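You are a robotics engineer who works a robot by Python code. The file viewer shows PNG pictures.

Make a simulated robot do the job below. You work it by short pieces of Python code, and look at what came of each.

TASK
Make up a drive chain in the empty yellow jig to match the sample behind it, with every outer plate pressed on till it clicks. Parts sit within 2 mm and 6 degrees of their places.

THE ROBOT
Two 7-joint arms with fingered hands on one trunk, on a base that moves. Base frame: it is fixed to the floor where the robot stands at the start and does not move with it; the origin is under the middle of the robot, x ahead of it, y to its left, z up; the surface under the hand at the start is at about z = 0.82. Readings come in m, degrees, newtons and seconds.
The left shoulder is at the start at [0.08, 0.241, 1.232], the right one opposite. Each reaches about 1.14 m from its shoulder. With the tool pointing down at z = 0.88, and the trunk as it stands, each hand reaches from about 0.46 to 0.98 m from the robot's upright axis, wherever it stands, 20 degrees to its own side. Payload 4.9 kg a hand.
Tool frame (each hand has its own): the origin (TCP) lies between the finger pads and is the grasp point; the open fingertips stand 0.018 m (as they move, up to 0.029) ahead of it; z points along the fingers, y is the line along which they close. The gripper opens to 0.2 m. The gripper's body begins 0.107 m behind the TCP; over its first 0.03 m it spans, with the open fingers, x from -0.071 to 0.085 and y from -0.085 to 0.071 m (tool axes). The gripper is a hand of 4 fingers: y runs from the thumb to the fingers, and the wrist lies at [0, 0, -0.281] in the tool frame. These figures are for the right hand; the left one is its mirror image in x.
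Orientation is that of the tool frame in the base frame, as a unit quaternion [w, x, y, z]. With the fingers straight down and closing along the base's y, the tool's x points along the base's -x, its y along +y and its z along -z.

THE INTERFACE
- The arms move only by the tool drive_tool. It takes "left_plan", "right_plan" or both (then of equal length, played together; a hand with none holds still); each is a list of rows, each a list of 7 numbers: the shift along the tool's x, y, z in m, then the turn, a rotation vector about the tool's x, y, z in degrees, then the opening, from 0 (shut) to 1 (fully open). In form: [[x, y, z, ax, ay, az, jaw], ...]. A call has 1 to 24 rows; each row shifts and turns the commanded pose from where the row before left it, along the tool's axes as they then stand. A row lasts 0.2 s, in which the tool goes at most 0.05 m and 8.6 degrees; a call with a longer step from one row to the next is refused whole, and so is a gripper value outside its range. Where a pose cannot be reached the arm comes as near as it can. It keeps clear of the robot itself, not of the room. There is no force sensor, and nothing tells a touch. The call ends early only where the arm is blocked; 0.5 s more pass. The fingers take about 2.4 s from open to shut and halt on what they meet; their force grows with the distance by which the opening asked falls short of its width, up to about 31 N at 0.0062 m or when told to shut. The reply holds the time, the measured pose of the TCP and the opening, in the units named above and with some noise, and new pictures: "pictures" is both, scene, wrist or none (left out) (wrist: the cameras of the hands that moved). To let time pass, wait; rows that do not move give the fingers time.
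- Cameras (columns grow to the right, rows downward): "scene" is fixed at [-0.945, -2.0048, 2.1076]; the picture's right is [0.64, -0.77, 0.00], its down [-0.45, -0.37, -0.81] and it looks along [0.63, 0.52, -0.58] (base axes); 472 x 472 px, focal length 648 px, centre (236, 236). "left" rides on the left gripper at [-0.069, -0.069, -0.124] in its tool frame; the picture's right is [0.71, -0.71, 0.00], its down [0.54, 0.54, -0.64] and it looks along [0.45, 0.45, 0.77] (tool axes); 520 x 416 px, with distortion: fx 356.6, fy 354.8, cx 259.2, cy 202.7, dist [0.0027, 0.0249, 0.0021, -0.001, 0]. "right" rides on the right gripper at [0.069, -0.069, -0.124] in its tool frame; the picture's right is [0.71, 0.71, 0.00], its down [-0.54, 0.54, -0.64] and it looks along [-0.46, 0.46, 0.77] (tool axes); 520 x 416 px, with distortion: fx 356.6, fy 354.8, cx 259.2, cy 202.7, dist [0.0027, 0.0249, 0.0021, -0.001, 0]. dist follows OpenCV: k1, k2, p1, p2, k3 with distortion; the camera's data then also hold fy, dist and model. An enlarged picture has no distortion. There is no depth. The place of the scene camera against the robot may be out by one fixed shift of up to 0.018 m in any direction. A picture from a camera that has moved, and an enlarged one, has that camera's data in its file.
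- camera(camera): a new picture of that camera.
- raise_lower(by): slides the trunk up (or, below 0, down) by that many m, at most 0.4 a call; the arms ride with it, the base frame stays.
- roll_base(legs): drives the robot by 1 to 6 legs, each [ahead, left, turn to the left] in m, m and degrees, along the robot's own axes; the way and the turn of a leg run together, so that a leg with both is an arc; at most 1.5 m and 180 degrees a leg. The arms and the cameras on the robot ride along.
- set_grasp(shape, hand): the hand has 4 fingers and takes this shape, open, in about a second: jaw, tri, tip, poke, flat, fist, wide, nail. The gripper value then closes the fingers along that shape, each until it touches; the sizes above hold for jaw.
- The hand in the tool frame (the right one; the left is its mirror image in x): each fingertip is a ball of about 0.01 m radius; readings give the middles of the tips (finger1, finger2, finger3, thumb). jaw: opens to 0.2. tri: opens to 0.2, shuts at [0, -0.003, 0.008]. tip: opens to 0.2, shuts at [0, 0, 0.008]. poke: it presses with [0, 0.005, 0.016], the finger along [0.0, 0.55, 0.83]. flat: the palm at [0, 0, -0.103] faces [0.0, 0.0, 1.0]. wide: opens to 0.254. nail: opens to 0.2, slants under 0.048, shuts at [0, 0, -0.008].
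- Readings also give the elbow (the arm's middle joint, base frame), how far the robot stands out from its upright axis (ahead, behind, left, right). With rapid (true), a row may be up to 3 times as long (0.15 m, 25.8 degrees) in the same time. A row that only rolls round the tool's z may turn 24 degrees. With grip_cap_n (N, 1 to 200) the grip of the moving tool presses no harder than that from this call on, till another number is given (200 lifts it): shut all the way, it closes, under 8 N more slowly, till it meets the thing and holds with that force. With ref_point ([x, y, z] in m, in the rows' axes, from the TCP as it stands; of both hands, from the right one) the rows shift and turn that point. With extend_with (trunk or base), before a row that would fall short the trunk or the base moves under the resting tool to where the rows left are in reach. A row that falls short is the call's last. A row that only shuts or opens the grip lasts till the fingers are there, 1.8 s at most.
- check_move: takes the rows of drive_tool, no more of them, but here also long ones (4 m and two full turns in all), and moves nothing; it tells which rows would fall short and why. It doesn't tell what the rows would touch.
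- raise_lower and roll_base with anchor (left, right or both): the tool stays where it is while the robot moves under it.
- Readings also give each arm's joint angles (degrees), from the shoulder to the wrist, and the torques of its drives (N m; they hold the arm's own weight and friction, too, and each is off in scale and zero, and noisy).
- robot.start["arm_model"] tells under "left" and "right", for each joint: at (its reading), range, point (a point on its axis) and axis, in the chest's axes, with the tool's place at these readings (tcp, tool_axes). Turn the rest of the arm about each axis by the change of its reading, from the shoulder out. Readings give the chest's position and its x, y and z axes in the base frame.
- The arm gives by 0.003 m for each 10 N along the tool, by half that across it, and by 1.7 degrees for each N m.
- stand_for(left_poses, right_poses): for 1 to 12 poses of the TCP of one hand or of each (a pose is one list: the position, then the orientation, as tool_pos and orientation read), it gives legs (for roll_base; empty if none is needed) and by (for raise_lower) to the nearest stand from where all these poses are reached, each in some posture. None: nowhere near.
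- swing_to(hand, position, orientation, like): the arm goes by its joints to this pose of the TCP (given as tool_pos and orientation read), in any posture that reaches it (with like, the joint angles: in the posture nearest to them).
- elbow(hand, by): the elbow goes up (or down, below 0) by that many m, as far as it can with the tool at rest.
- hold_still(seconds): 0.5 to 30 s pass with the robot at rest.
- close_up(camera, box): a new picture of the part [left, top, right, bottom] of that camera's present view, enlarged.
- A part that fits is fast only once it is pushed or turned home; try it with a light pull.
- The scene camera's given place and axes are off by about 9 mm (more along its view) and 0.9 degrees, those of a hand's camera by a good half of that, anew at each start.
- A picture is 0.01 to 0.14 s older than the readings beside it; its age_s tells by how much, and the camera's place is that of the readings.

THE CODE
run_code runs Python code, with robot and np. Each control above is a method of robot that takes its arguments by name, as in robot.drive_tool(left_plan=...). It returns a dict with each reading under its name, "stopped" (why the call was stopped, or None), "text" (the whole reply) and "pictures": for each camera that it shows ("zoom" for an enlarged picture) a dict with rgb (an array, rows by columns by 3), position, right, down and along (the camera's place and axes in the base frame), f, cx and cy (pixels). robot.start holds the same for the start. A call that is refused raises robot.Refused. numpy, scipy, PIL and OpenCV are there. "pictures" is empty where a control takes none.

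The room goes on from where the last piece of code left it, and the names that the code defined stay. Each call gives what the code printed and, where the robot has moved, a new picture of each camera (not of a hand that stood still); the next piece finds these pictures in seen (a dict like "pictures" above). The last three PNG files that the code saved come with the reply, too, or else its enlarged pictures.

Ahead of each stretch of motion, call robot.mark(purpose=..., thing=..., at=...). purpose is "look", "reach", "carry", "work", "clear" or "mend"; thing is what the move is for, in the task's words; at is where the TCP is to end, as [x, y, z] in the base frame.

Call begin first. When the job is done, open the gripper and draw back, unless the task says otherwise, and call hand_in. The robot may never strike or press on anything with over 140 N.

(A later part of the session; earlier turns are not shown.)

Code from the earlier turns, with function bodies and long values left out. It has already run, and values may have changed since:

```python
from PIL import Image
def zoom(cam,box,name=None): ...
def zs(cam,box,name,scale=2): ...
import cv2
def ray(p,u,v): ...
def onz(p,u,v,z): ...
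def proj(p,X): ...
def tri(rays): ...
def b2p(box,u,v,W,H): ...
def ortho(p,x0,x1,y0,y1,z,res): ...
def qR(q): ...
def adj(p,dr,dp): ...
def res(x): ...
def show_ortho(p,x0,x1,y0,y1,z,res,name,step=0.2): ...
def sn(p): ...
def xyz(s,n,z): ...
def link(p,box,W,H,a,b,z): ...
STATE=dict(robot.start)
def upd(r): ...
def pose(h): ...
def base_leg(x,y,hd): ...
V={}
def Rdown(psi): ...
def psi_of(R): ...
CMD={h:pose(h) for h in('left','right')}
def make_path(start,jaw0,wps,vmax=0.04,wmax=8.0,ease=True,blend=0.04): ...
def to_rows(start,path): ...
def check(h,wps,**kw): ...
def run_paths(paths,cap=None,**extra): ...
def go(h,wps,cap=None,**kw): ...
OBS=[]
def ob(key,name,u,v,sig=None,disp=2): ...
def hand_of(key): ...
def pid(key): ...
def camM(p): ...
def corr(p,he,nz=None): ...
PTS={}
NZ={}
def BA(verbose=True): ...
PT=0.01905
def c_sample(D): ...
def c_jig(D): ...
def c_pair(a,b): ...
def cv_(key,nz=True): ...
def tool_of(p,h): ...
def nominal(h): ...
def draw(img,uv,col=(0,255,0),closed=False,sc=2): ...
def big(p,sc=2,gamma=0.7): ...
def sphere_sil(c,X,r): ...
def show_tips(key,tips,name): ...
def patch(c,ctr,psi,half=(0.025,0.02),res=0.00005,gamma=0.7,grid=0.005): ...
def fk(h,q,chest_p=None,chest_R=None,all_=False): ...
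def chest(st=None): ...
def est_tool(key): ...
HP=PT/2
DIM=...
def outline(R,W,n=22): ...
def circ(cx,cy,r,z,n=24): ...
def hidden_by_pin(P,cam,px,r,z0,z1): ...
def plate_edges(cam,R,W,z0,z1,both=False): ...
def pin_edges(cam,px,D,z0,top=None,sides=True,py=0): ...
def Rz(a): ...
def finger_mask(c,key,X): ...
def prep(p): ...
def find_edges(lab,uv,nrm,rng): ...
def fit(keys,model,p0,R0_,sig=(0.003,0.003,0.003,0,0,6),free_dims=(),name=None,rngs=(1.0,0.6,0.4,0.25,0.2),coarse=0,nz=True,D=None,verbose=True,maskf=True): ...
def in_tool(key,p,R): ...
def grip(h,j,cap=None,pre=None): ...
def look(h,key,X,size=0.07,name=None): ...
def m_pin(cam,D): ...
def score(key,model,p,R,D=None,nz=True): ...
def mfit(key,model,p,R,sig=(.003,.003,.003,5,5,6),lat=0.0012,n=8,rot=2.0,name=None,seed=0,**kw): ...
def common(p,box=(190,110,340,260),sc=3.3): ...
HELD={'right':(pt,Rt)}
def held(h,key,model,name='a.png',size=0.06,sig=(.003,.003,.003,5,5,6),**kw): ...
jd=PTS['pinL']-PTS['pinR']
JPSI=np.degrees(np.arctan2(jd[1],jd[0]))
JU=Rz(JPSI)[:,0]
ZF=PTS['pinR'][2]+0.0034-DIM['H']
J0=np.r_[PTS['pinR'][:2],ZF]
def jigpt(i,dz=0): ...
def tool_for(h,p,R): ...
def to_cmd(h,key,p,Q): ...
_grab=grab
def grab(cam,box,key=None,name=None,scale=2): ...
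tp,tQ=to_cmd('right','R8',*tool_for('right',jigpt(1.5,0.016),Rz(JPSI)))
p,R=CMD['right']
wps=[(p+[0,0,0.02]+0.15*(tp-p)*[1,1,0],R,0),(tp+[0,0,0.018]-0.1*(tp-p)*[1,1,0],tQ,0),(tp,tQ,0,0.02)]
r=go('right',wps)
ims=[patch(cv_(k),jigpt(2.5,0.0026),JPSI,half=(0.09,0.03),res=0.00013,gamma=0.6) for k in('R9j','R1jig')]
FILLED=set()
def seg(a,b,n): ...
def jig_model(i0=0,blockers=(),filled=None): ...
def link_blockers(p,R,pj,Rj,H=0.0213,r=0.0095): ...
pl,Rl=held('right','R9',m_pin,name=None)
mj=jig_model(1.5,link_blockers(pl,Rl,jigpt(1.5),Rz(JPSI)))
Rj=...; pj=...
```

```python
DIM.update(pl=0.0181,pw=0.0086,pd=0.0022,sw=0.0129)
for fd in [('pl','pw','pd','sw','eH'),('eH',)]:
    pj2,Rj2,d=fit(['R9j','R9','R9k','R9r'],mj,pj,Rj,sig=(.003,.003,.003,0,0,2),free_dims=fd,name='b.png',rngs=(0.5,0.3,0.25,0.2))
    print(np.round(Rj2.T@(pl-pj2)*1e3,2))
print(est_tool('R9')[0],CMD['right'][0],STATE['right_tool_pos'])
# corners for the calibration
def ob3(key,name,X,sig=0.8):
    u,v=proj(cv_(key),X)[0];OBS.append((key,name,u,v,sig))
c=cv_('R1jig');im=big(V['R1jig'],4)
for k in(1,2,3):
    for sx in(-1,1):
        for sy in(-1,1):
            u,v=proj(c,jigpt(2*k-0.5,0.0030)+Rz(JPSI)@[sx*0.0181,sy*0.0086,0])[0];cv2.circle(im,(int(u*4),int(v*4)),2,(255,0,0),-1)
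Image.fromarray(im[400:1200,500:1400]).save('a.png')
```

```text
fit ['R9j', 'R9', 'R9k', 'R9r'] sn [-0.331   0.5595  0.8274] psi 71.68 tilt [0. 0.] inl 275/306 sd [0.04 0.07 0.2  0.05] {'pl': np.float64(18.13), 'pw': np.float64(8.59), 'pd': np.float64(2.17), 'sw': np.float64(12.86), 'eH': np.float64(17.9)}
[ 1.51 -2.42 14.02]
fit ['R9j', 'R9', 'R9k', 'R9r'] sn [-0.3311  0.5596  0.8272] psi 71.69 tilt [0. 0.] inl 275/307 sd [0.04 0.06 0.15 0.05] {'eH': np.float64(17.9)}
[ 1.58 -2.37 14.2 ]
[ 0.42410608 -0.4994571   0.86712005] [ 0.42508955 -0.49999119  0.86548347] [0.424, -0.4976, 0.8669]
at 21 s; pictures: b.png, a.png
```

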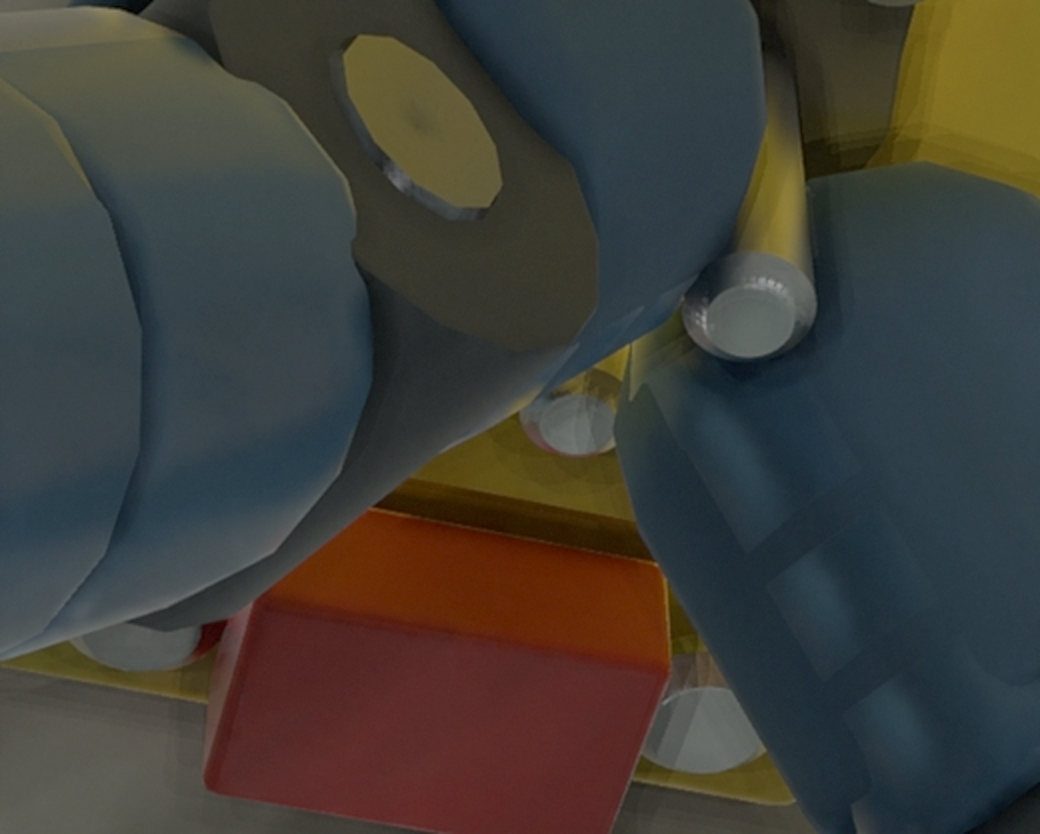

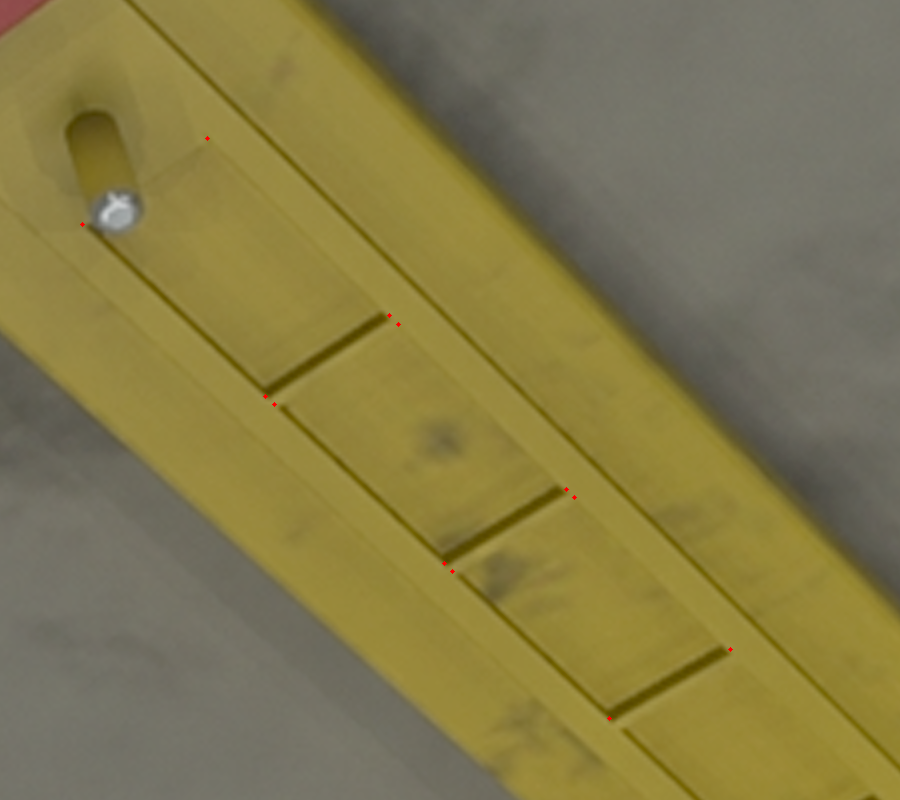

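```python
ob('R9r','pinR',578,425,1.5);ob('R9r','red3',664,668,2.5);ob('R9r','red2',260,606,2.5);ob('R9r','red1',209,783,2.5);ob('R9r','scrRB',711,729,2)
ob('R9','nut',*proj(V['R9'],[0,0,0])[0],1e6) if False else None
for k,sx,sy,uv in[(2,1,-1,(567,490)),(2,1,1,(567,490))]: pass
c9=cv_('R9k')
for nm,(k,sx,sy),uv1 in[('k1',(1,1,1),(387,316)),('k2',(1,1,-1),(267,397)),('k3',(2,1,1),(564,490)),('k4',(2,1,-1),(446,564))]:
    ob('R1jig',nm,(uv1[0]+500),(uv1[1]+400),0.8,4)
    ob3('R9k',nm,pj2+Rj2@[(2*k-2)*PT+sx*DIM['pl'],sy*DIM['pw'],DIM['pd']],1.0)
ob('R9_n','nut',7.5,146.5,0.8,1);ob('R9_n','ring',272,313,0.8,1)
s=BA()
for n in['pinR','k1','k2','k3','k4','red1','P1a']: print(n,np.round(sn(PTS[n]),4))
pl,Rl=held('right','R9',m_pin,name=None)
pj,Rj=fit(['R9j','R9','R9k'],mj,pj2+NZ[pid('R9')][3:],Rj2,sig=(.003,.003,.003,0,0,2),coarse=0.003)
print(np.round(Rj.T@(pl-pj)*1e3,2),np.round(Rj.T@(onz(cv_('R9r'),578/2,425/2,PTS['pinR'][2])-pj)*1e3,2))
```

```text
right rot deg [ 0.45  0.07 -0.02] +- [0.18 0.16 0.16] t mm [ 0.6 -5.2 -2.9] +- [0.8 2.8 3.4]
left rot deg [-0. -0.  0.] +- [0.69 0.69 0.69] t mm [ 0. -0. -0.] +- [4. 4. 4.]
R0 rms 0.51 [] nz [-0.01 -0.05  0.07] [-0.   0.2  0.3]
R1 rms 0.94 [] nz [ 0.05  0.05 -0.02] [ 0.1 -0.1 -0. ]
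R1P1 rms 0.34 [] nz [ 0.05  0.05 -0.02] [ 0.1 -0.1 -0. ]
R1jig rms 0.69 [] nz [ 0.05  0.05 -0.02] [ 0.1 -0.1 -0. ]
R1sample rms 0.36 [] nz [ 0.05  0.05 -0.02] [ 0.1 -0.1 -0. ]
R2 rms 0.88 [] nz [-0.1  -0.01 -0.07] [ 0.2 -0.7  0.8]
R2P1 rms 0.19 [] nz [-0.1  -0.01 -0.07] [ 0.2 -0.7  0.8]
R2jig rms 0.77 [] nz [-0.1  -0.01 -0.07] [ 0.2 -0.7  0.8]
R3 rms 1.01 [] nz [ 0.02 -0.03  0.03] [-1.   0.8 -0.5]
R3z rms 0.28 [] nz [ 0.02 -0.03  0.03] [-1.   0.8 -0.5]
R9_n rms 0.88 [] nz [ 0.11  0.01 -0.  ] [ 0.6 -0.1 -0.6]
R9k rms 0.25 [] nz [ 0.11  0.01 -0.  ] [ 0.6 -0.1 -0.6]
R9r rms 0.37 [] nz [ 0.11  0.01 -0.  ] [ 0.6 -0.1 -0.6]
pinR [-0.3591  0.5603  0.8425]
k1 [-0.312   0.5518  0.8269]
k2 [-0.3119  0.5689  0.8272]
k3 [-0.2737  0.5518  0.8268]
k4 [-0.2737  0.5689  0.8272]
red1 [-0.3959  0.5485  0.8348]
P1a [-0.4597  0.4134  0.837 ]
score 0.81 fit ['R9'] sn [-0.3282  0.5625  0.8396] psi 69.52 tilt [-1.2 -1. ] inl 115/125 sd [0.03 0.14 0.28 0.16 0.12 0.12] {}
in tool mm [10.74 -4.36 27.15] yaw -26.4 up [ 0.057 -0.004 -0.998] pin a top [ 3.43 -0.22  5.37]
fit ['R9j', 'R9', 'R9k'] sn [-0.3298  0.5601  0.8254] psi 71.60 tilt [0. 0.] inl 265/298 sd [0.04 0.06 0.16 0.05] {}
[ 1.58 -2.37 14.21] [-29.36  -0.25  17.15]
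at 21 s; pictures: 095_zoom.png
```

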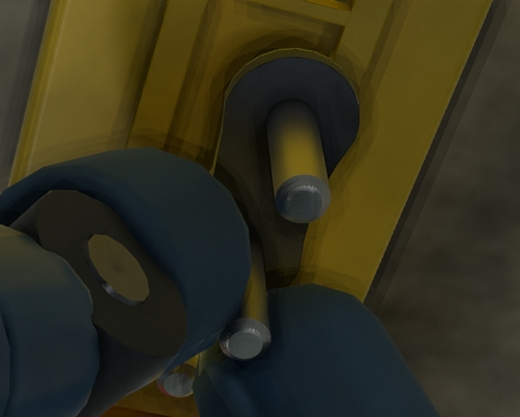

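```python
tp,tQ=to_cmd('right','R9',*tool_for('right',pj+[0,0,0.0040],Rj))
p,R=CMD['right'];print((tp-p)*1e3)
r=go('right',[(np.r_[tp[:2],tp[2]+0.005],tQ,0,0.006),(tp,tQ,0,0.004)])
def see_pocket(h,key,k,model=m_pin,guess=None,sig=(.003,.003,.003,5,5,6),off=1.8):
    pl,Rl=held(h,key,model,sig=sig)
    i0=2*k-0.5;pg=guess[0] if guess else jigpt(i0);Rg=guess[1] if guess else Rz(JPSI)
    campos=V[key]['position'];sg=np.sign((campos-pg)@JU)
    look(h,key+'k',pg+JU*sg*PT*off,0.11)
    mj=jig_model(i0,link_blockers(pl,Rl,pg,Rg))
    best=None
    for dz in(0,-0.002,0.002):
        q=fit([key+'k',key],mj,pg+[0,0,dz],Rg,sig=(.003,.003,.003,0,0,1),coarse=0.004,verbose=False);sc=score(key+'k',mj,*q)+score(key,mj,*q)
        if best is None or sc>best[0]: best=(sc,q)
    pj,Rj=fit([key,key+'k'],mj,*best[1],sig=(.003,.003,.003,0,0,1),rngs=(0.3,0.25,0.2),name='b.png')
    print('link in pocket axes mm',np.round(Rj.T@(pl-pj)*1e3,2),'yaw %.2f'%((psi_of(Rl)-psi_of(Rj)+90)%180-90),'score %.2f'%(best[0]/2))
    return pl,Rl,pj,Rj
pl,Rl,pj,Rj=see_pocket('right','R10',1,guess=(pj,Rj))
```

```text
[ -2.06199172  -1.64438045 -10.44283922]
right t 22.0 sn [-0.3414  0.558   0.8562] err mm [-0.6  2.1  1.2] deg [0.09 0.05 0.07] gap 0.0 j [45.0, 74.4, -92.0, 118.2, 74.8, -92.3, 99.1]
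score 0.77 fit ['R10'] sn [-0.3296  0.5599  0.8291] psi 72.14 tilt [0.1 0.1] inl 110/123 sd [0.04 0.13 0.28 0.15 0.12 0.12] {}
in tool mm [10.83 -4.46 27.1 ] yaw -26.9 up [ 0.057 -0.004 -0.998] pin a top [ 3.55 -0.24  5.33]
fit ['R10', 'R10k'] sn [-0.3295  0.5596  0.8252] psi 71.64 tilt [0. 0.] inl 165/181 sd [0.04 0.09 0.22 0.05] {}
link in pocket axes mm [-0.16 -0.38  3.92] yaw 0.50 score 0.15
at 22 s; pictures: scene, right, a.png, b.png
```

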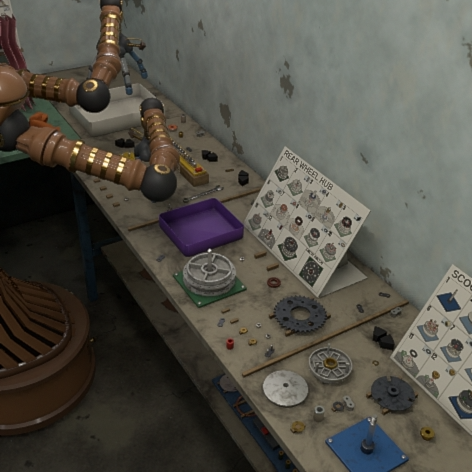

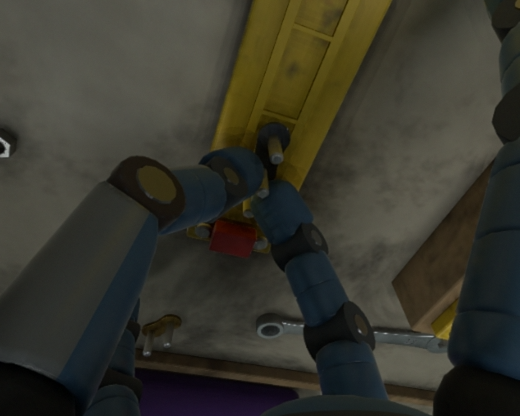

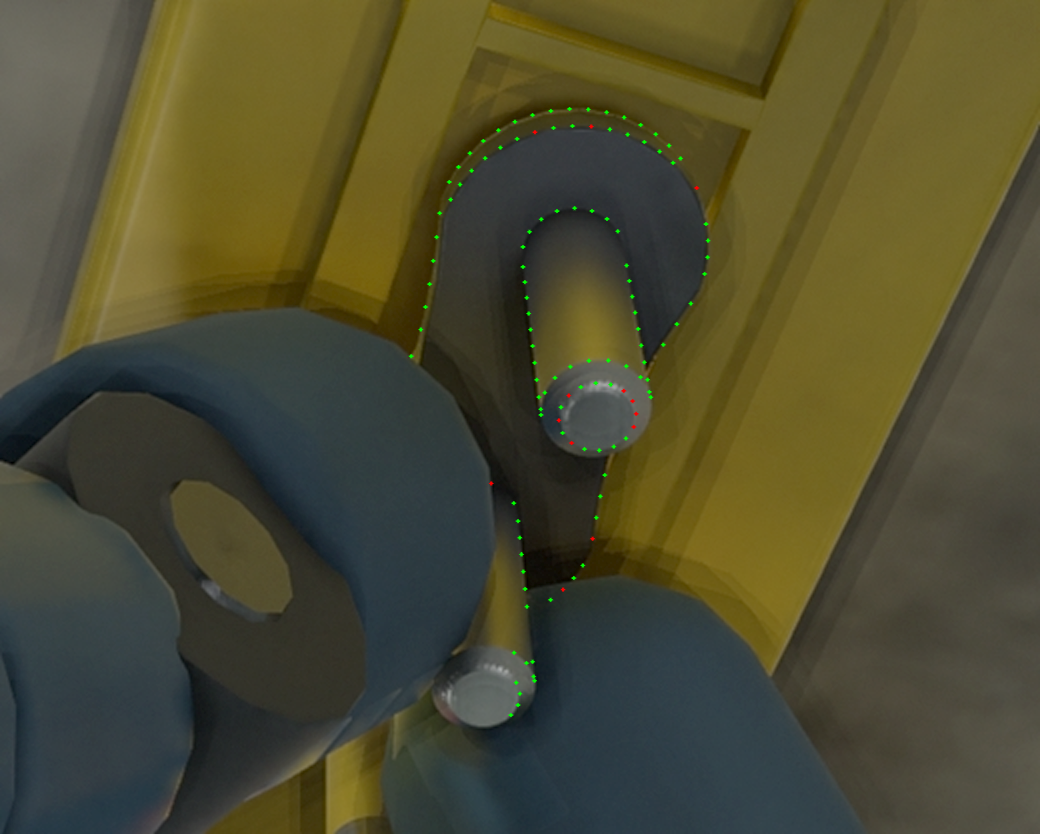

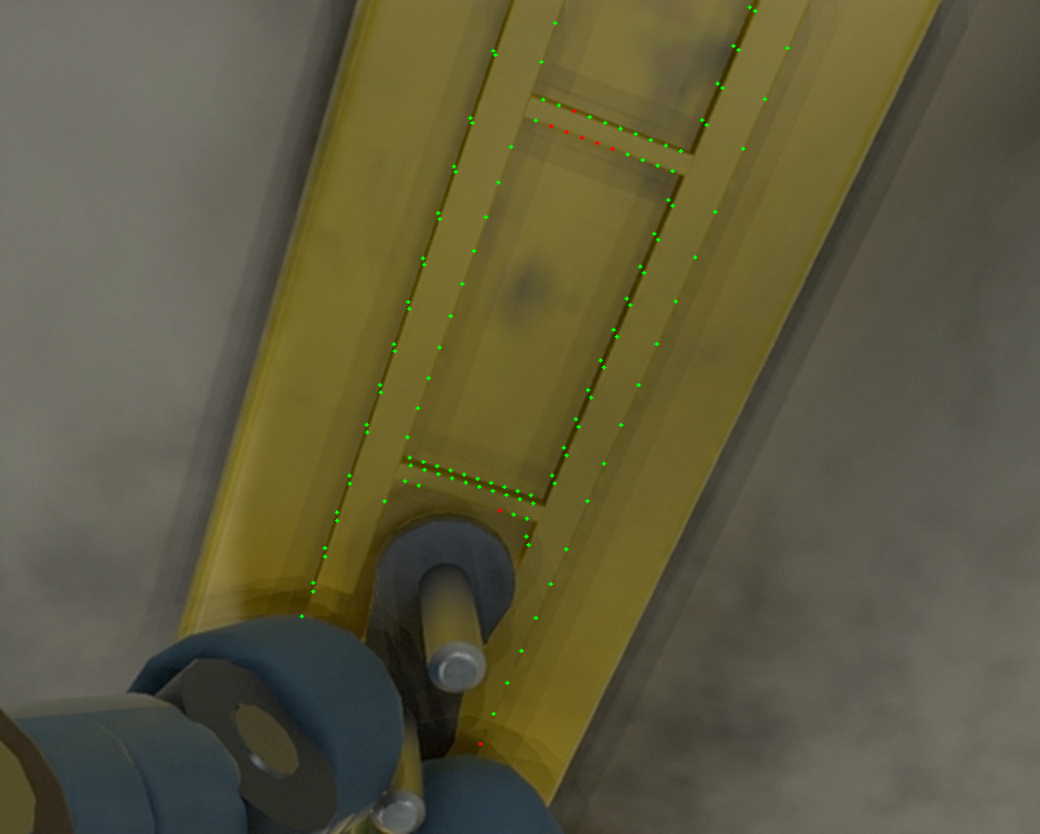

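```python
tp,tQ=to_cmd('right','R10',*tool_for('right',pj+[0,0,0.0001],Rj))
r=go('right',[(tp+[0,0,0.002],tQ,0,0.002),(tp,tQ,0,0.002)],ease=False)
pl,Rl,pj,Rj=see_pocket('right','R11',1,guess=(pj,Rj))
```

```text
right t 22.6 sn [-0.3422  0.5575  0.853 ] err mm [-0.9  1.1  1.8] deg [-0.03 -0.13  0.16] gap 0.0 j [45.1, 74.1, -92.4, 118.4, 74.1, -92.2, 99.6]
score 0.70 fit ['R11'] sn [-0.3302  0.5607  0.8244] psi 71.80 tilt [ 0.3 -0.4] inl 102/121 sd [0.05 0.17 0.38 0.19 0.15 0.14] {}
in tool mm [10.76 -4.18 27.47] yaw -26.9 up [ 0.05  -0.005 -0.999] pin a top [3.33 0.01 5.74]
fit ['R11', 'R11k'] sn [-0.3295  0.5602  0.8243] psi 71.71 tilt [0. 0.] inl 164/179 sd [0.04 0.08 0.19 0.06] {}
link in pocket axes mm [-0.67 -0.53  0.04] yaw 0.09 score 0.16
at 23 s; pictures: scene, right, a.png, b.png
```

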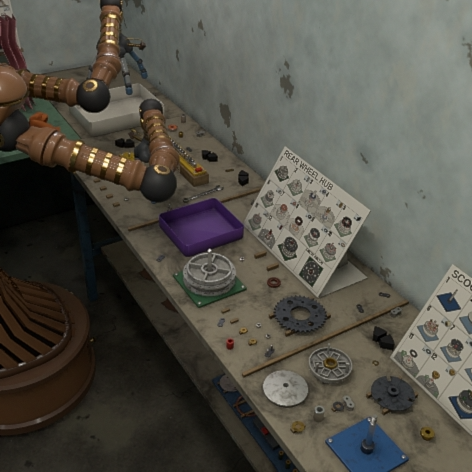

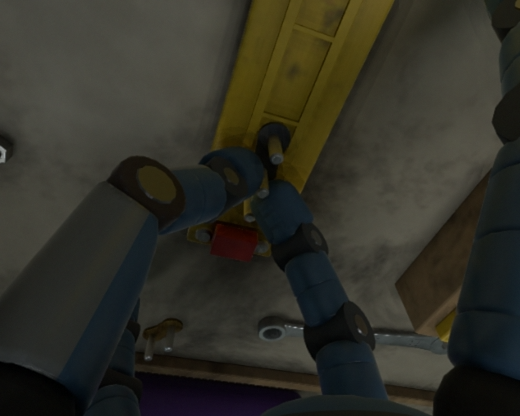

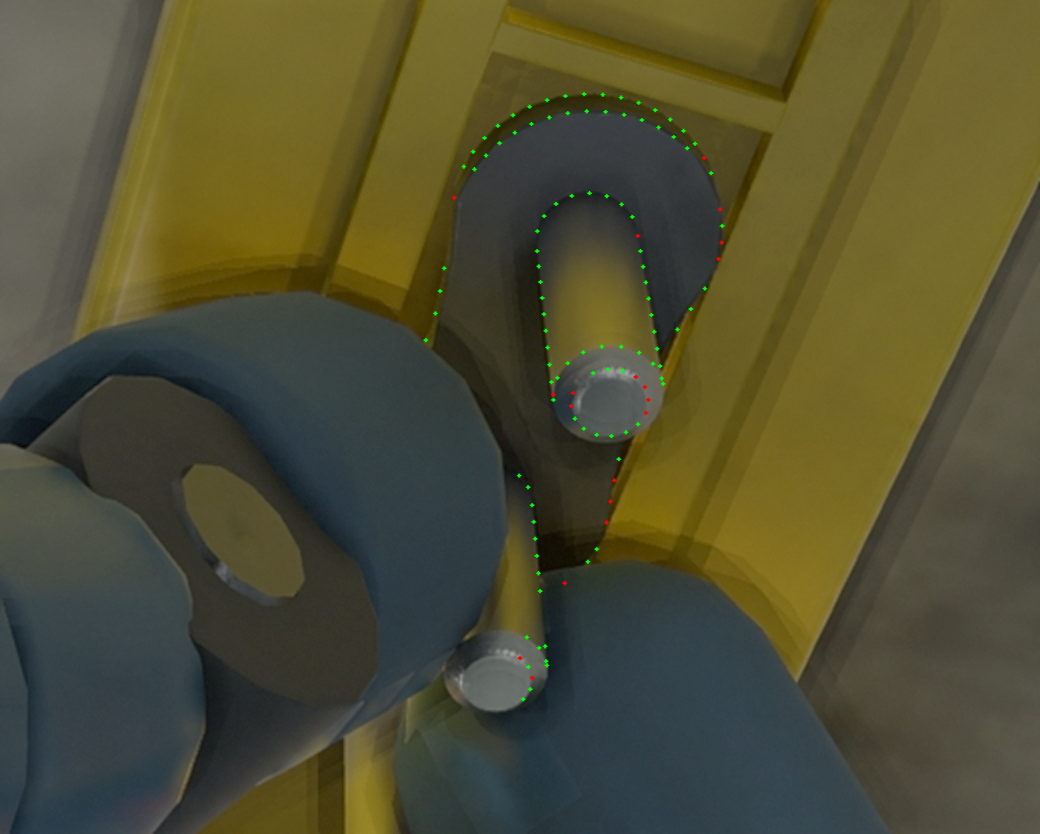

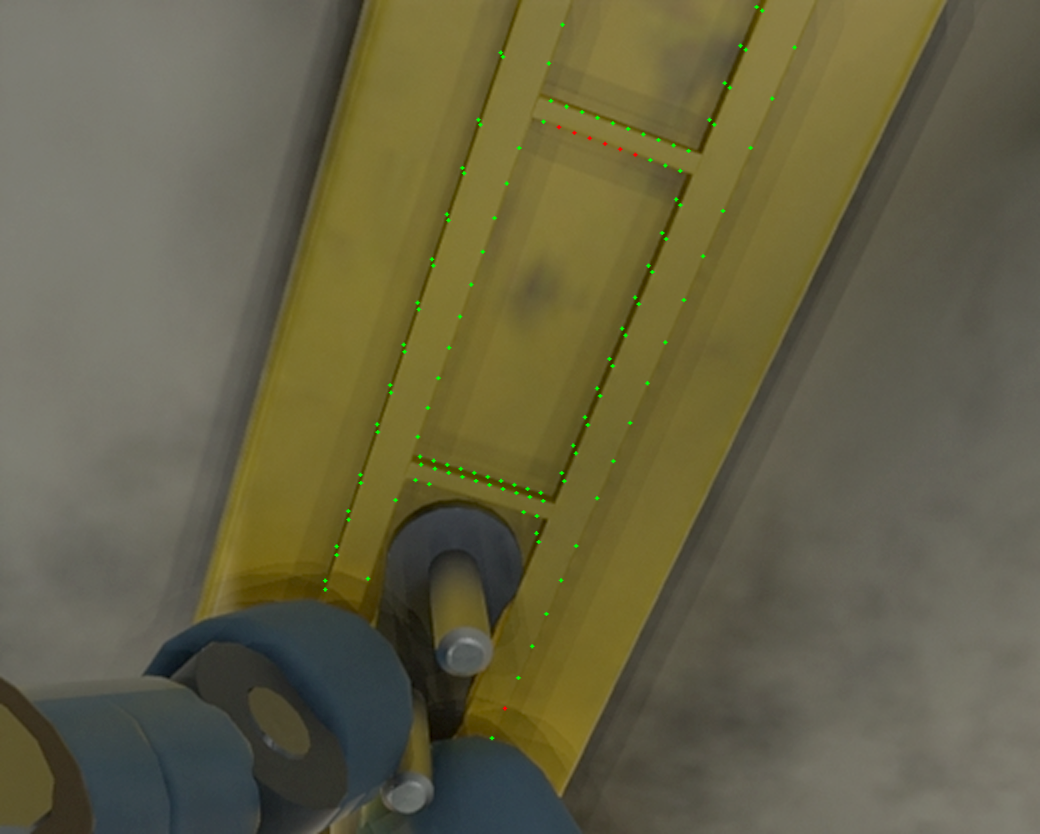

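```python
ZT=0.8157
def from_picks(key,a,b,z,H):
    c=cv_(key);A=onz(c,a[0]/2,a[1]/2,z+H);B=onz(c,b[0]/2,b[1]/2,z+H);d=B-A
    print('pitch',np.linalg.norm(d));return (A+B)/2-[0,0,H],Rz(np.degrees(np.arctan2(d[1],d[0])))
P2=from_picks('R1P2',(511,381),(532,645),ZT,DIM['H']);P2=fit('R1P2',m_pin,*P2,sig=(.002,.002,.0005,0,0,3))
PIN_AT=np.array([-0.0005,0,0.0052])   # where the gripped pin's top should be in the tool frame
def pin_grasp(P,psi,Q=None,sg=-1):
    Q=Rdown(psi) if Q is None else Q;top=P[0]+P[1]@[sg*HP,0,DIM['H']];return top-Q@PIN_AT,Q
gp,gQ=pin_grasp(P2,11);print(sn(gp),psi_of(P2[1]))
robot.mark(purpose='clear',thing='dark pin link',at=list(CMD['right'][0]+[0,0,0.03]))
r=grip('right',0.085)
p,R=CMD['right']
r=go('right',[(p+[0,0,0.028],R,0.10,0.014)])
FILLED.add(1)
look('right','R12',jigpt(1.5,0.01),0.07)
pl,Rl=mfit('R12',m_pin,pl,Rl,name='a.png')
look('right','R12k',jigpt(3.3),0.12)
mj=jig_model(1.5,link_blockers(pl,Rl,pj,Rj))
pj,Rj=fit(['R12k'],mj,pl,Rj,sig=(.003,.003,.003,0,0,1),coarse=0.003,name='b.png');print(np.round(Rj.T@(pl-pj)*1e3,2))
```

```text
pitch 0.0190052987488392
fit ['R1P2'] sn [-0.5038  0.5366  0.8137] psi 32.91 tilt [0. 0.] inl 124/160 sd [0.22 0.15 0.83 0.12] {}
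[-0.51096085  0.53102357  0.84022051] 32.912763852281316
right t 24.1 sn [-0.3423  0.5574  0.8532] err mm [-1.   1.1  2. ] deg [ 0.08 -0.08  0.16] gap 0.0181 j [45.1, 74.1, -92.3, 118.4, 74.2, -92.2, 99.5]
tips [[0.1448, -0.0003, -0.0115], [-0.0006, 0.0179, 0.0084], [-0.1429, -0.0002, -0.01], [0.0003, -0.0179, 0.0077]] tq [0.04, 30.2, 12.75, 7.79, 0.3, 0.05, -0.09]
right t 25.3 sn [-0.3415  0.559   0.8799] err mm [0.7 1.3 0.7] deg [-0.03 -0.13  0.16] gap 0.0192 j [44.8, 75.9, -90.0, 119.1, 76.9, -93.5, 100.2]
score 0.76 fit ['R12'] sn [-0.3306  0.5595  0.8245] psi 72.30 tilt [ 0.  -0.1] inl 149/168 sd [0.03 0.12 0.28 0.15 0.13 0.11] {}
fit ['R12k'] sn [-0.3303  0.5595  0.8242] psi 71.64 tilt [0. 0.] inl 123/130 sd [0.04 0.07 0.23 0.06] {}
[-0.32 -0.06  0.35]
at 25 s; pictures: scene, right, a.png, b.png
```

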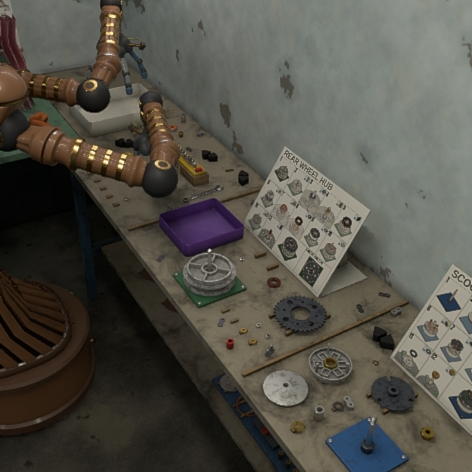

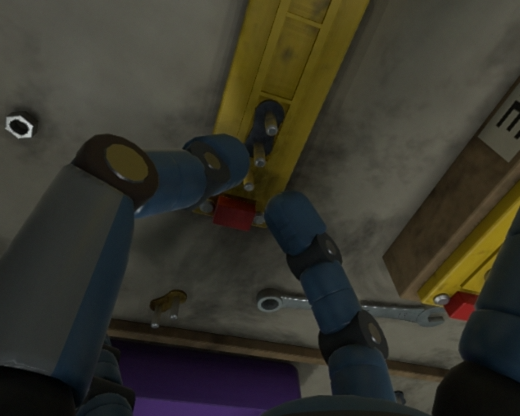

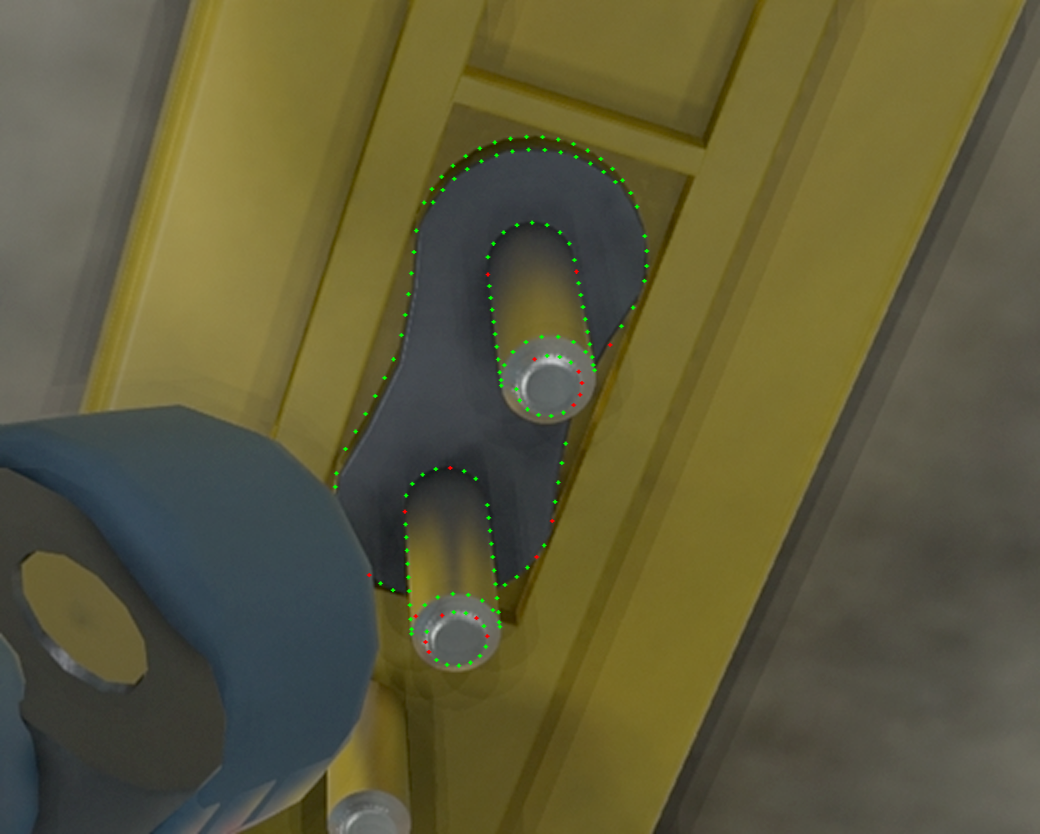

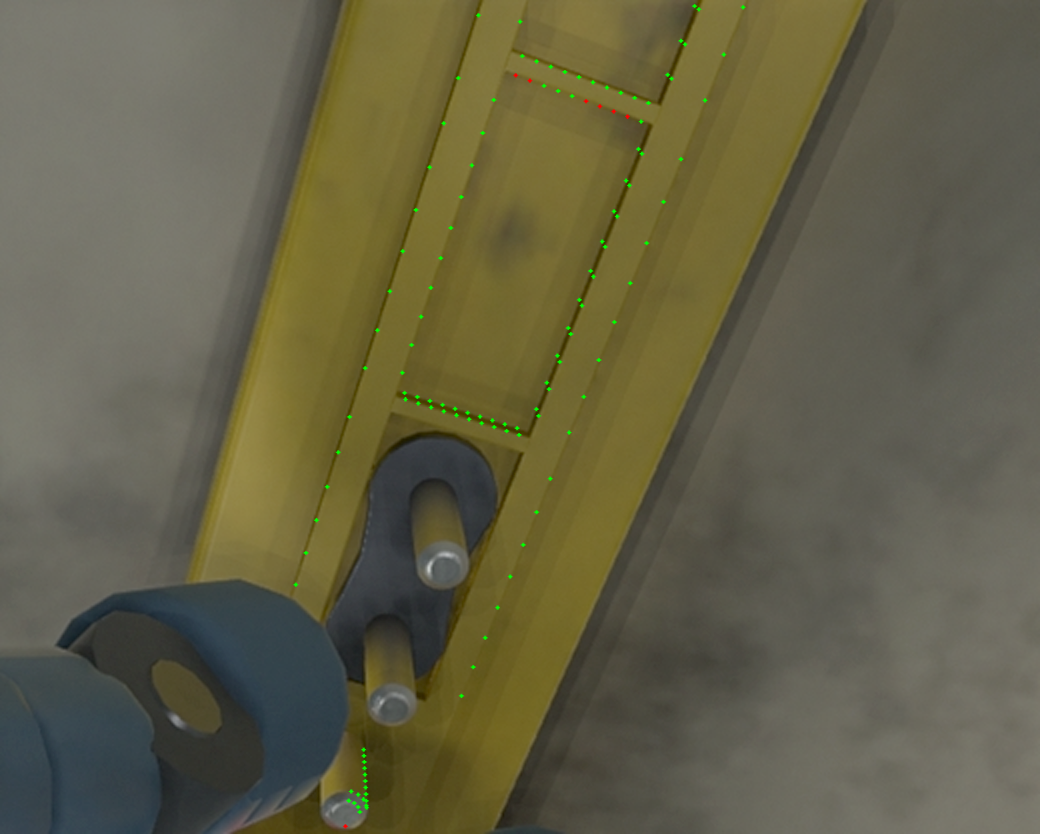

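```python
im=big(V['R1sample'],4,0.5);Image.fromarray(im[400:1150,550:1550]).save('a.png')
p=grab('scene',[172,150,202,180],'Ssample');Image.fromarray(big(p,2,0.6)).save('b.png')
look('right','R12b',P2[0]+[0,0,0.01],0.07)
P2=mfit('R12b',m_pin,*P2,sig=(.003,.003,.002,0,0,3),coarse=0.004,name='c.png')
```

```text
score 0.65 fit ['R12b'] sn [-0.5042  0.5353  0.8152] psi 32.97 tilt [0. 0.] inl 143/181 sd [0.1  0.37 0.29 0.15] {}
at 25 s; pictures: a.png, b.png, c.png
```

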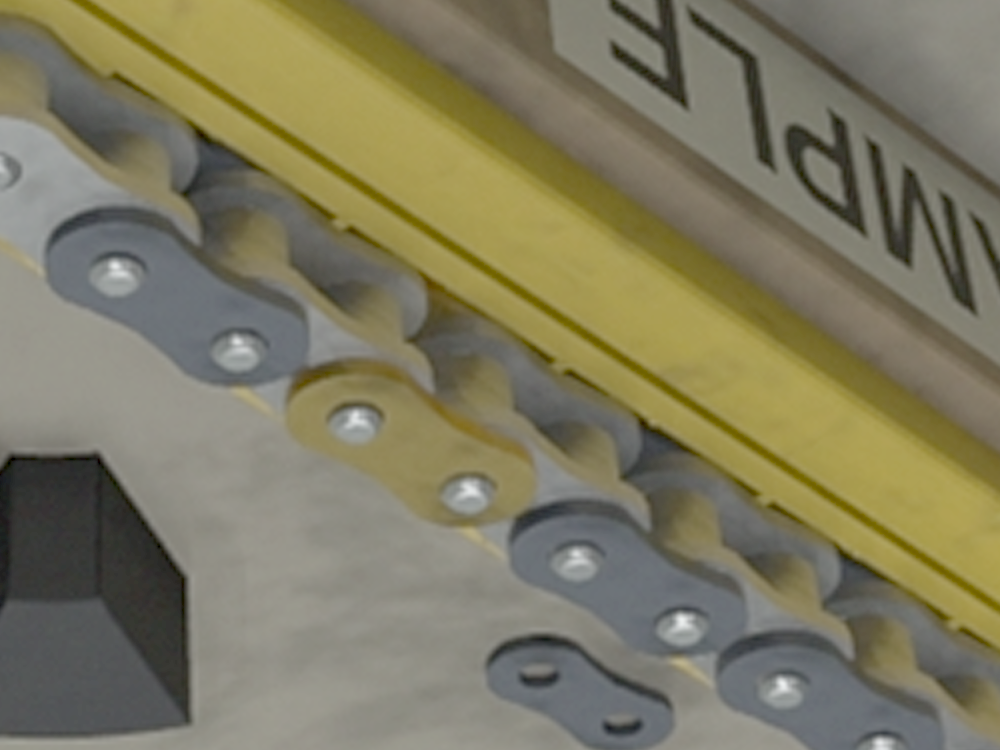

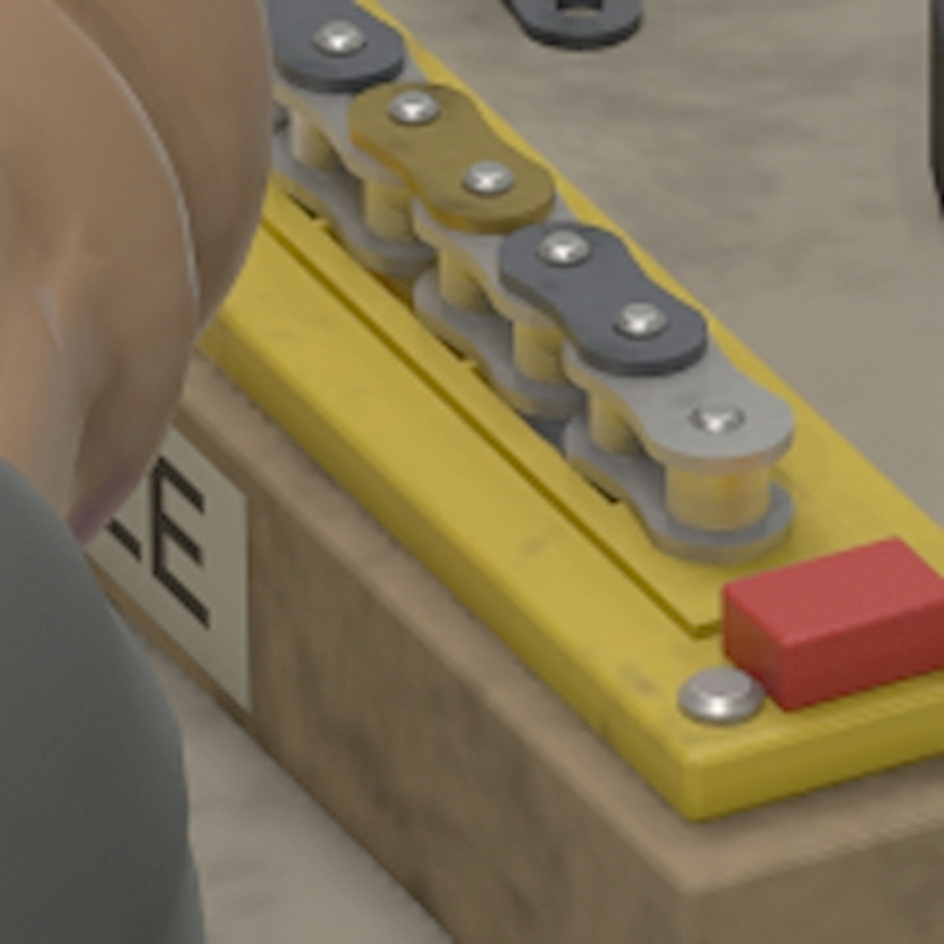

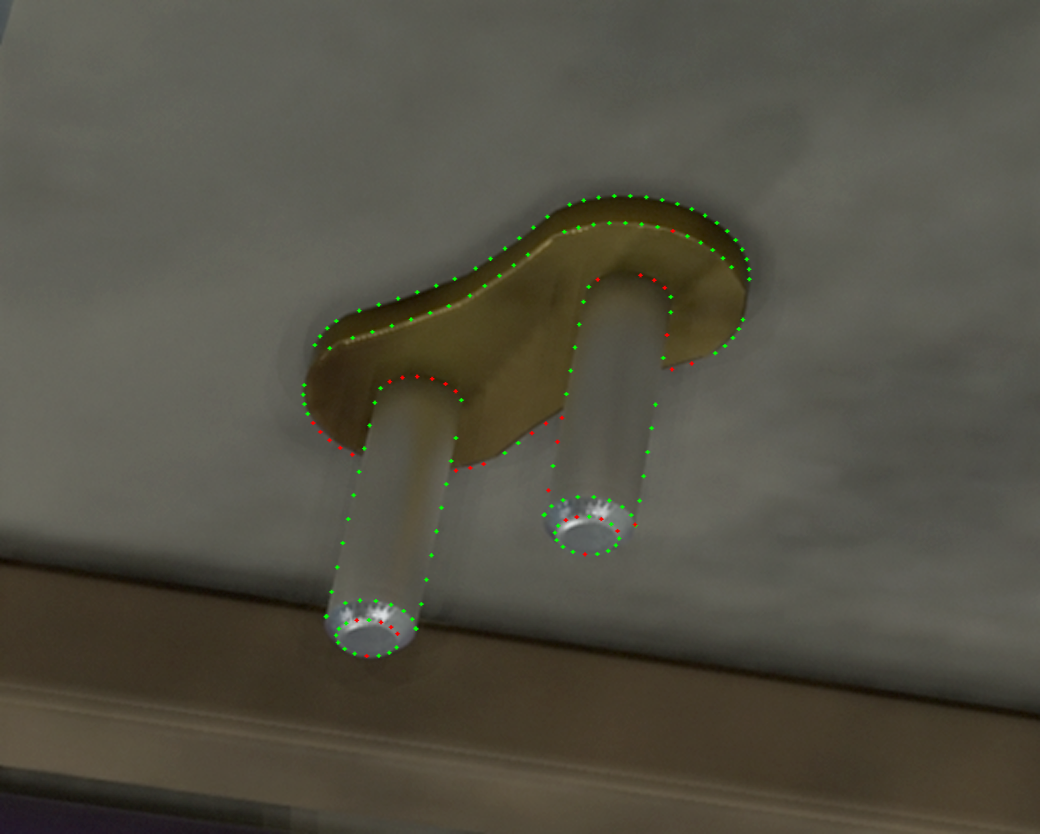

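```python
gp,gQ=pin_grasp(P2,11)
robot.mark(purpose='reach',thing='brass pin link',at=list(gp))
tp,tQ=to_cmd('right','R12b',gp+[0,0,0.022],gQ)
r=go('right',[(tp+[0,0,0.016],tQ,0.10),(tp,tQ,0.10,0.02)])
look('right','R13',P2[0]+[0,0,0.01],0.06)
P2=mfit('R13',m_pin,*P2,sig=(.003,.003,.003,0,0,3),coarse=0.004,name='a.png')
gp,gQ=pin_grasp(P2,11);tp,tQ=to_cmd('right','R13',gp,gQ);print((tp-CMD['right'][0])*1e3)
```

```text
right t 27.1 sn [-0.509   0.5304  0.8662] err mm [0.6 1.6 1.8] deg [ 0.17 -0.26  0.31] gap 0.0192 j [65.1, 74.2, -92.1, 123.6, 75.6, -96.8, 118.4]
score 0.71 fit ['R13'] sn [-0.504   0.5348  0.8162] psi 32.87 tilt [0. 0.] inl 141/164 sd [0.06 0.1  0.23 0.1 ] {}
[ -0.22563283  -1.50418094 -23.88154907]
at 27 s; pictures: scene, right, a.png
```

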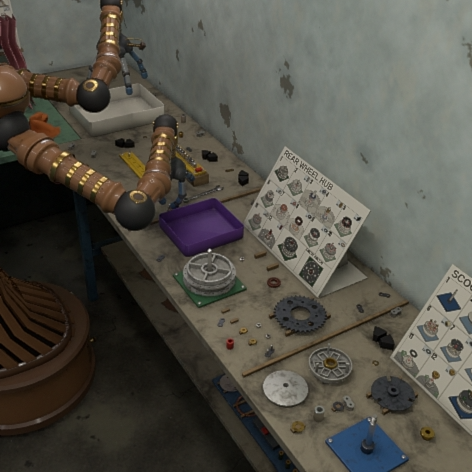

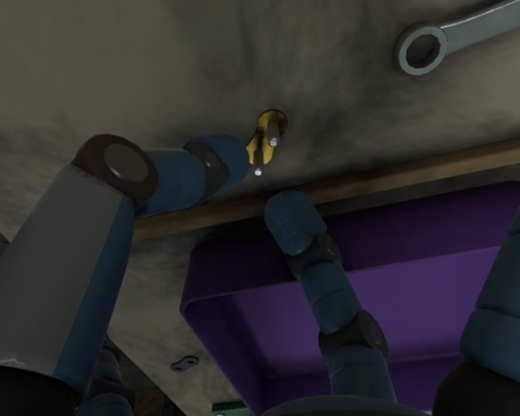

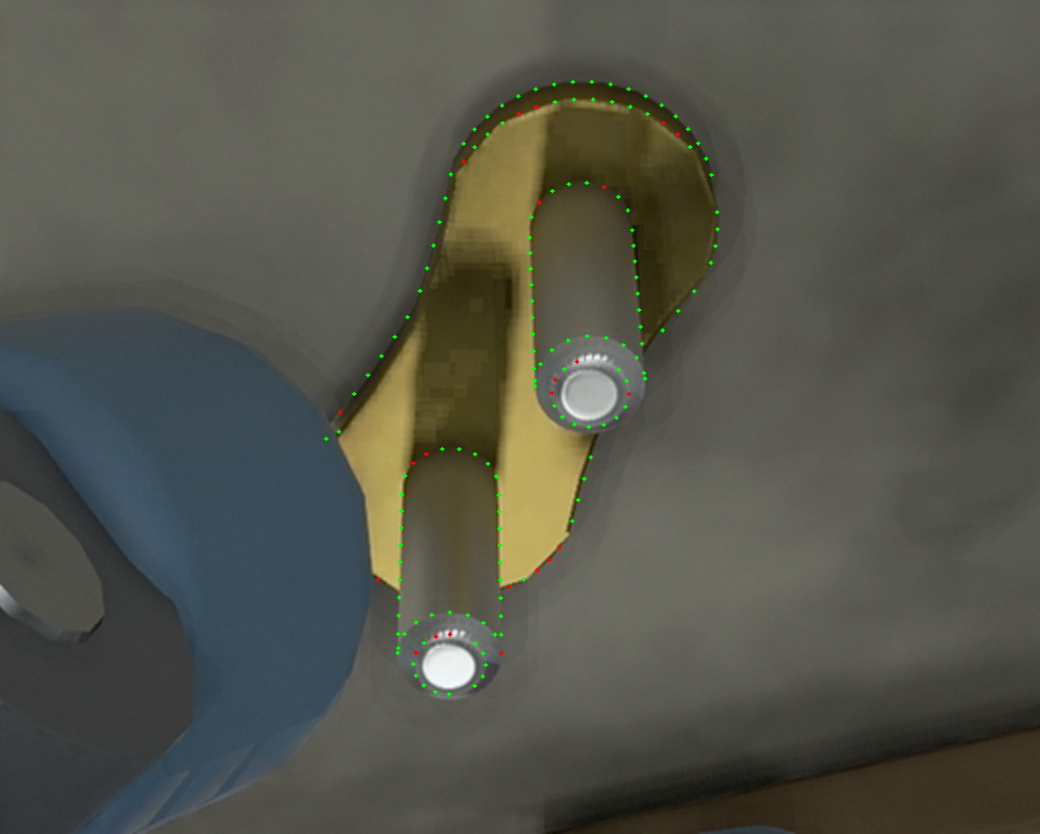

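```python
c=cv_('R13');print('strip foot',sn(onz(c,800/2,790/2,ZT)))
r=go('right',[(tp+[0,0,0.012],tQ,0.075,0.008),(tp,tQ,0.075,0.008)])
look('right','R14',P2[0]+[0,0,0.01],0.06)
p_,R_=mfit('R14',m_pin,*P2,sig=(.003,.003,.003,0,0,3));HELD['right']=in_tool('R14',p_,R_);pt,Rt=HELD['right'];e=pt+Rt@[-HP,0,DIM['H']]-PIN_AT;print('pin error',np.round(e*1e3,2))
if np.abs(e).max()<0.0015:
    r=grip('right',0.0,cap=12)
    held('right','R15',m_pin)
```

```text
strip foot [-0.54189393  0.54461578  0.8157    ]
right t 28.4 sn [-0.5108  0.5298  0.8412] err mm [-0.3  1.6  0.7] deg [-0.26 -0.07  0.2 ] gap 0.0143 j [65.4, 73.4, -94.7, 122.7, 73.1, -95.3, 118.0]
score 0.73 fit ['R14'] sn [-0.5049  0.5359  0.816 ] psi 32.70 tilt [0. 0.] inl 117/136 sd [0.07 0.11 0.2  0.11] {}
pin error [ 0.04 -1.51 -0.68]
at 28 s; pictures: scene, right, 124_zoom.png
```

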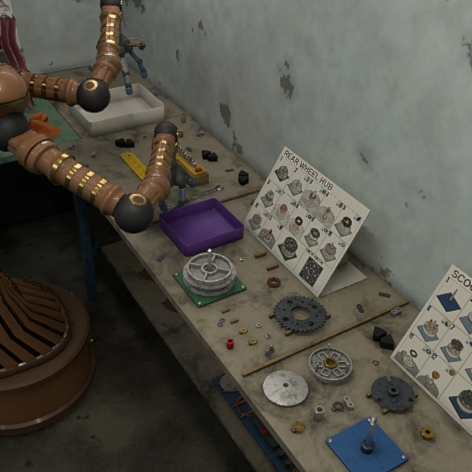

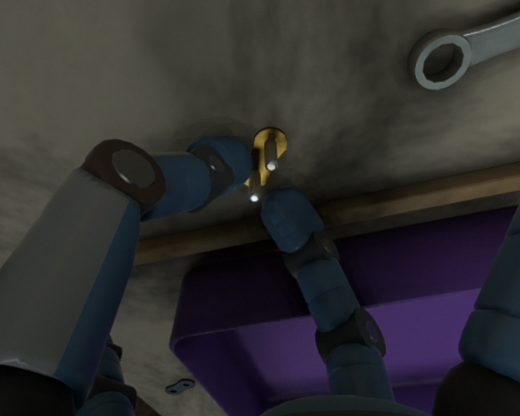

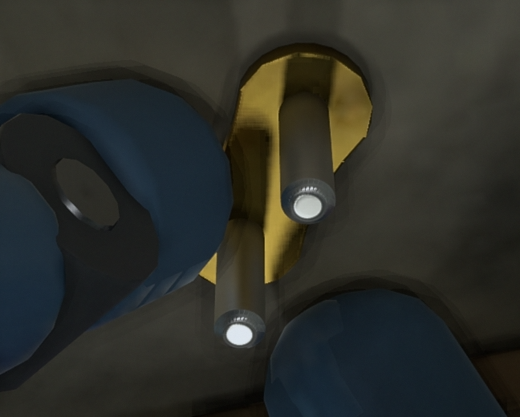

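```python
p,R=CMD['right']
r=grip('right',0.0,cap=12,pre=[(p+R@e,R,0.06)])
HELD['right']=(HELD['right'][0]-e,HELD['right'][1])
held('right','R15',m_pin);
```

```text
right t 29.7 sn [-0.5097  0.528   0.841 ] err mm [-1.4  1.8 -0.2] deg [-0.25 -0.19  0.19] gap 0.0132 j [65.3, 73.3, -94.7, 122.9, 73.0, -95.3, 118.3]
tips [[0.1339, 0.0, -0.0035], [0.0001, 0.0102, 0.0038], [-0.1277, 0.0004, 0.001], [-0.0003, -0.0109, 0.0049]] tq [0.11, 29.17, 12.29, 7.73, 0.14, 0.02, -0.1]
score 0.73 fit ['R15'] sn [-0.5064  0.5352  0.8171] psi 26.59 tilt [-2.9 -1.7] inl 85/101 sd [0.14 0.3  0.64 0.3  0.19 0.32] {}
in tool mm [ 8.23 -2.42 24.45] yaw -15.8 up [ 0.038 -0.038 -0.999] pin a top [-0.11 -0.64  2.72]
at 30 s; pictures: scene, a.png
```

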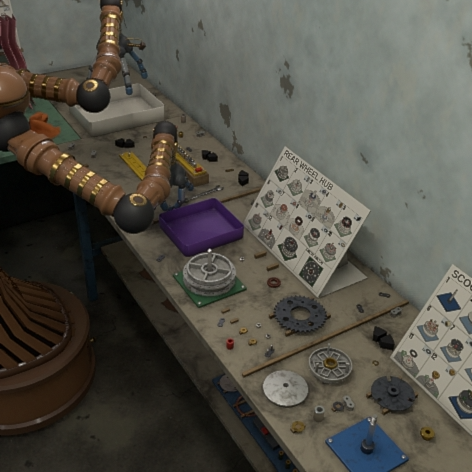

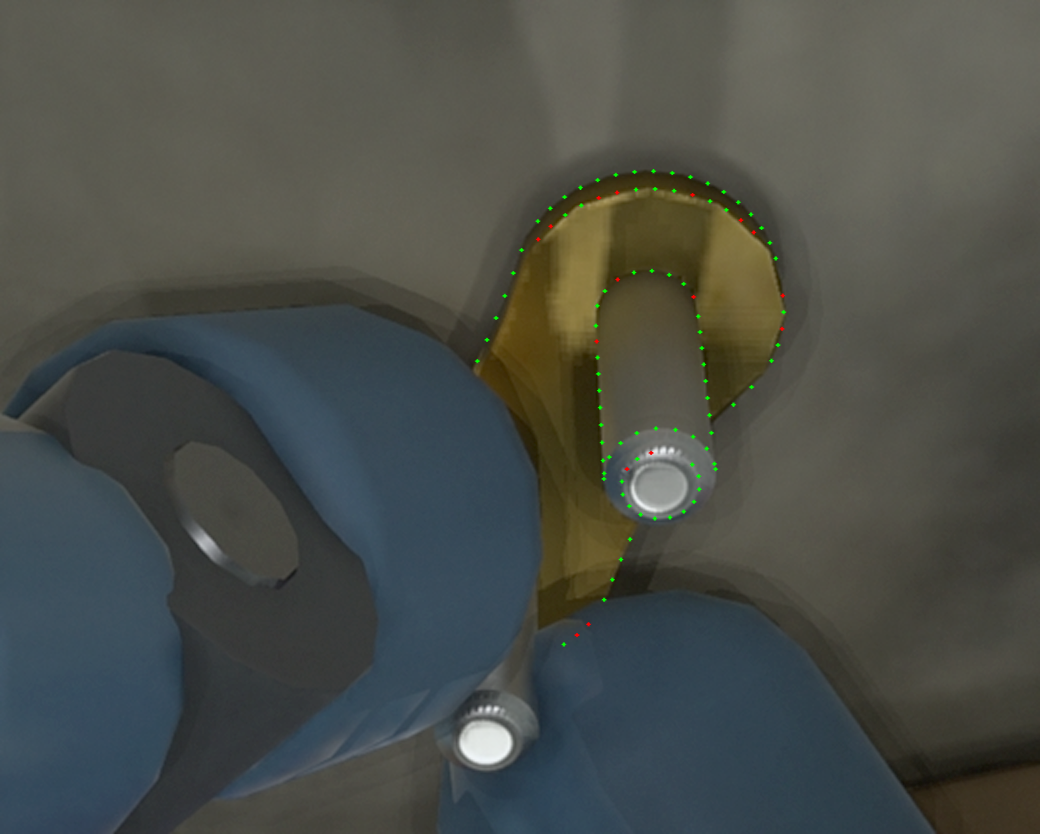

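```python
robot.mark(purpose='carry',thing='brass pin link',at=list(jigpt(3,0.027)))
p,R=CMD['right']
r=run_paths({'right':[(p,R,0)]*2+[(p+[0,0,z],R,0) for z in(0.002,0.005,0.009,0.014,0.019,0.024)]});print(r['right_fingertips'])
held('right','R16',m_pin);
```

```text
right t 31.8 sn [-0.5087  0.5294  0.8644] err mm [ 0.2  2.3 -0.8] deg [-0.25 -0.19  0.2 ] gap 0.0128 j [64.9, 74.4, -92.1, 123.8, 75.3, -97.1, 119.1]
[[0.1152, 0.0002, 0.006], [0.0006, 0.0095, 0.0043], [-0.116, -0.0006, 0.006], [-0.0006, -0.0107, 0.0068]]
score 0.65 fit ['R16'] sn [-0.5046  0.5349  0.8396] psi 26.59 tilt [-3.1 -2.7] inl 78/97 sd [0.12 0.26 0.54 0.24 0.21 0.26] {}
in tool mm [ 8.33 -2.59 24.59] yaw -15.9 up [ 0.038 -0.056 -0.998] pin a top [-0.02 -1.18  2.84]
at 32 s; pictures: scene, right, a.png
```

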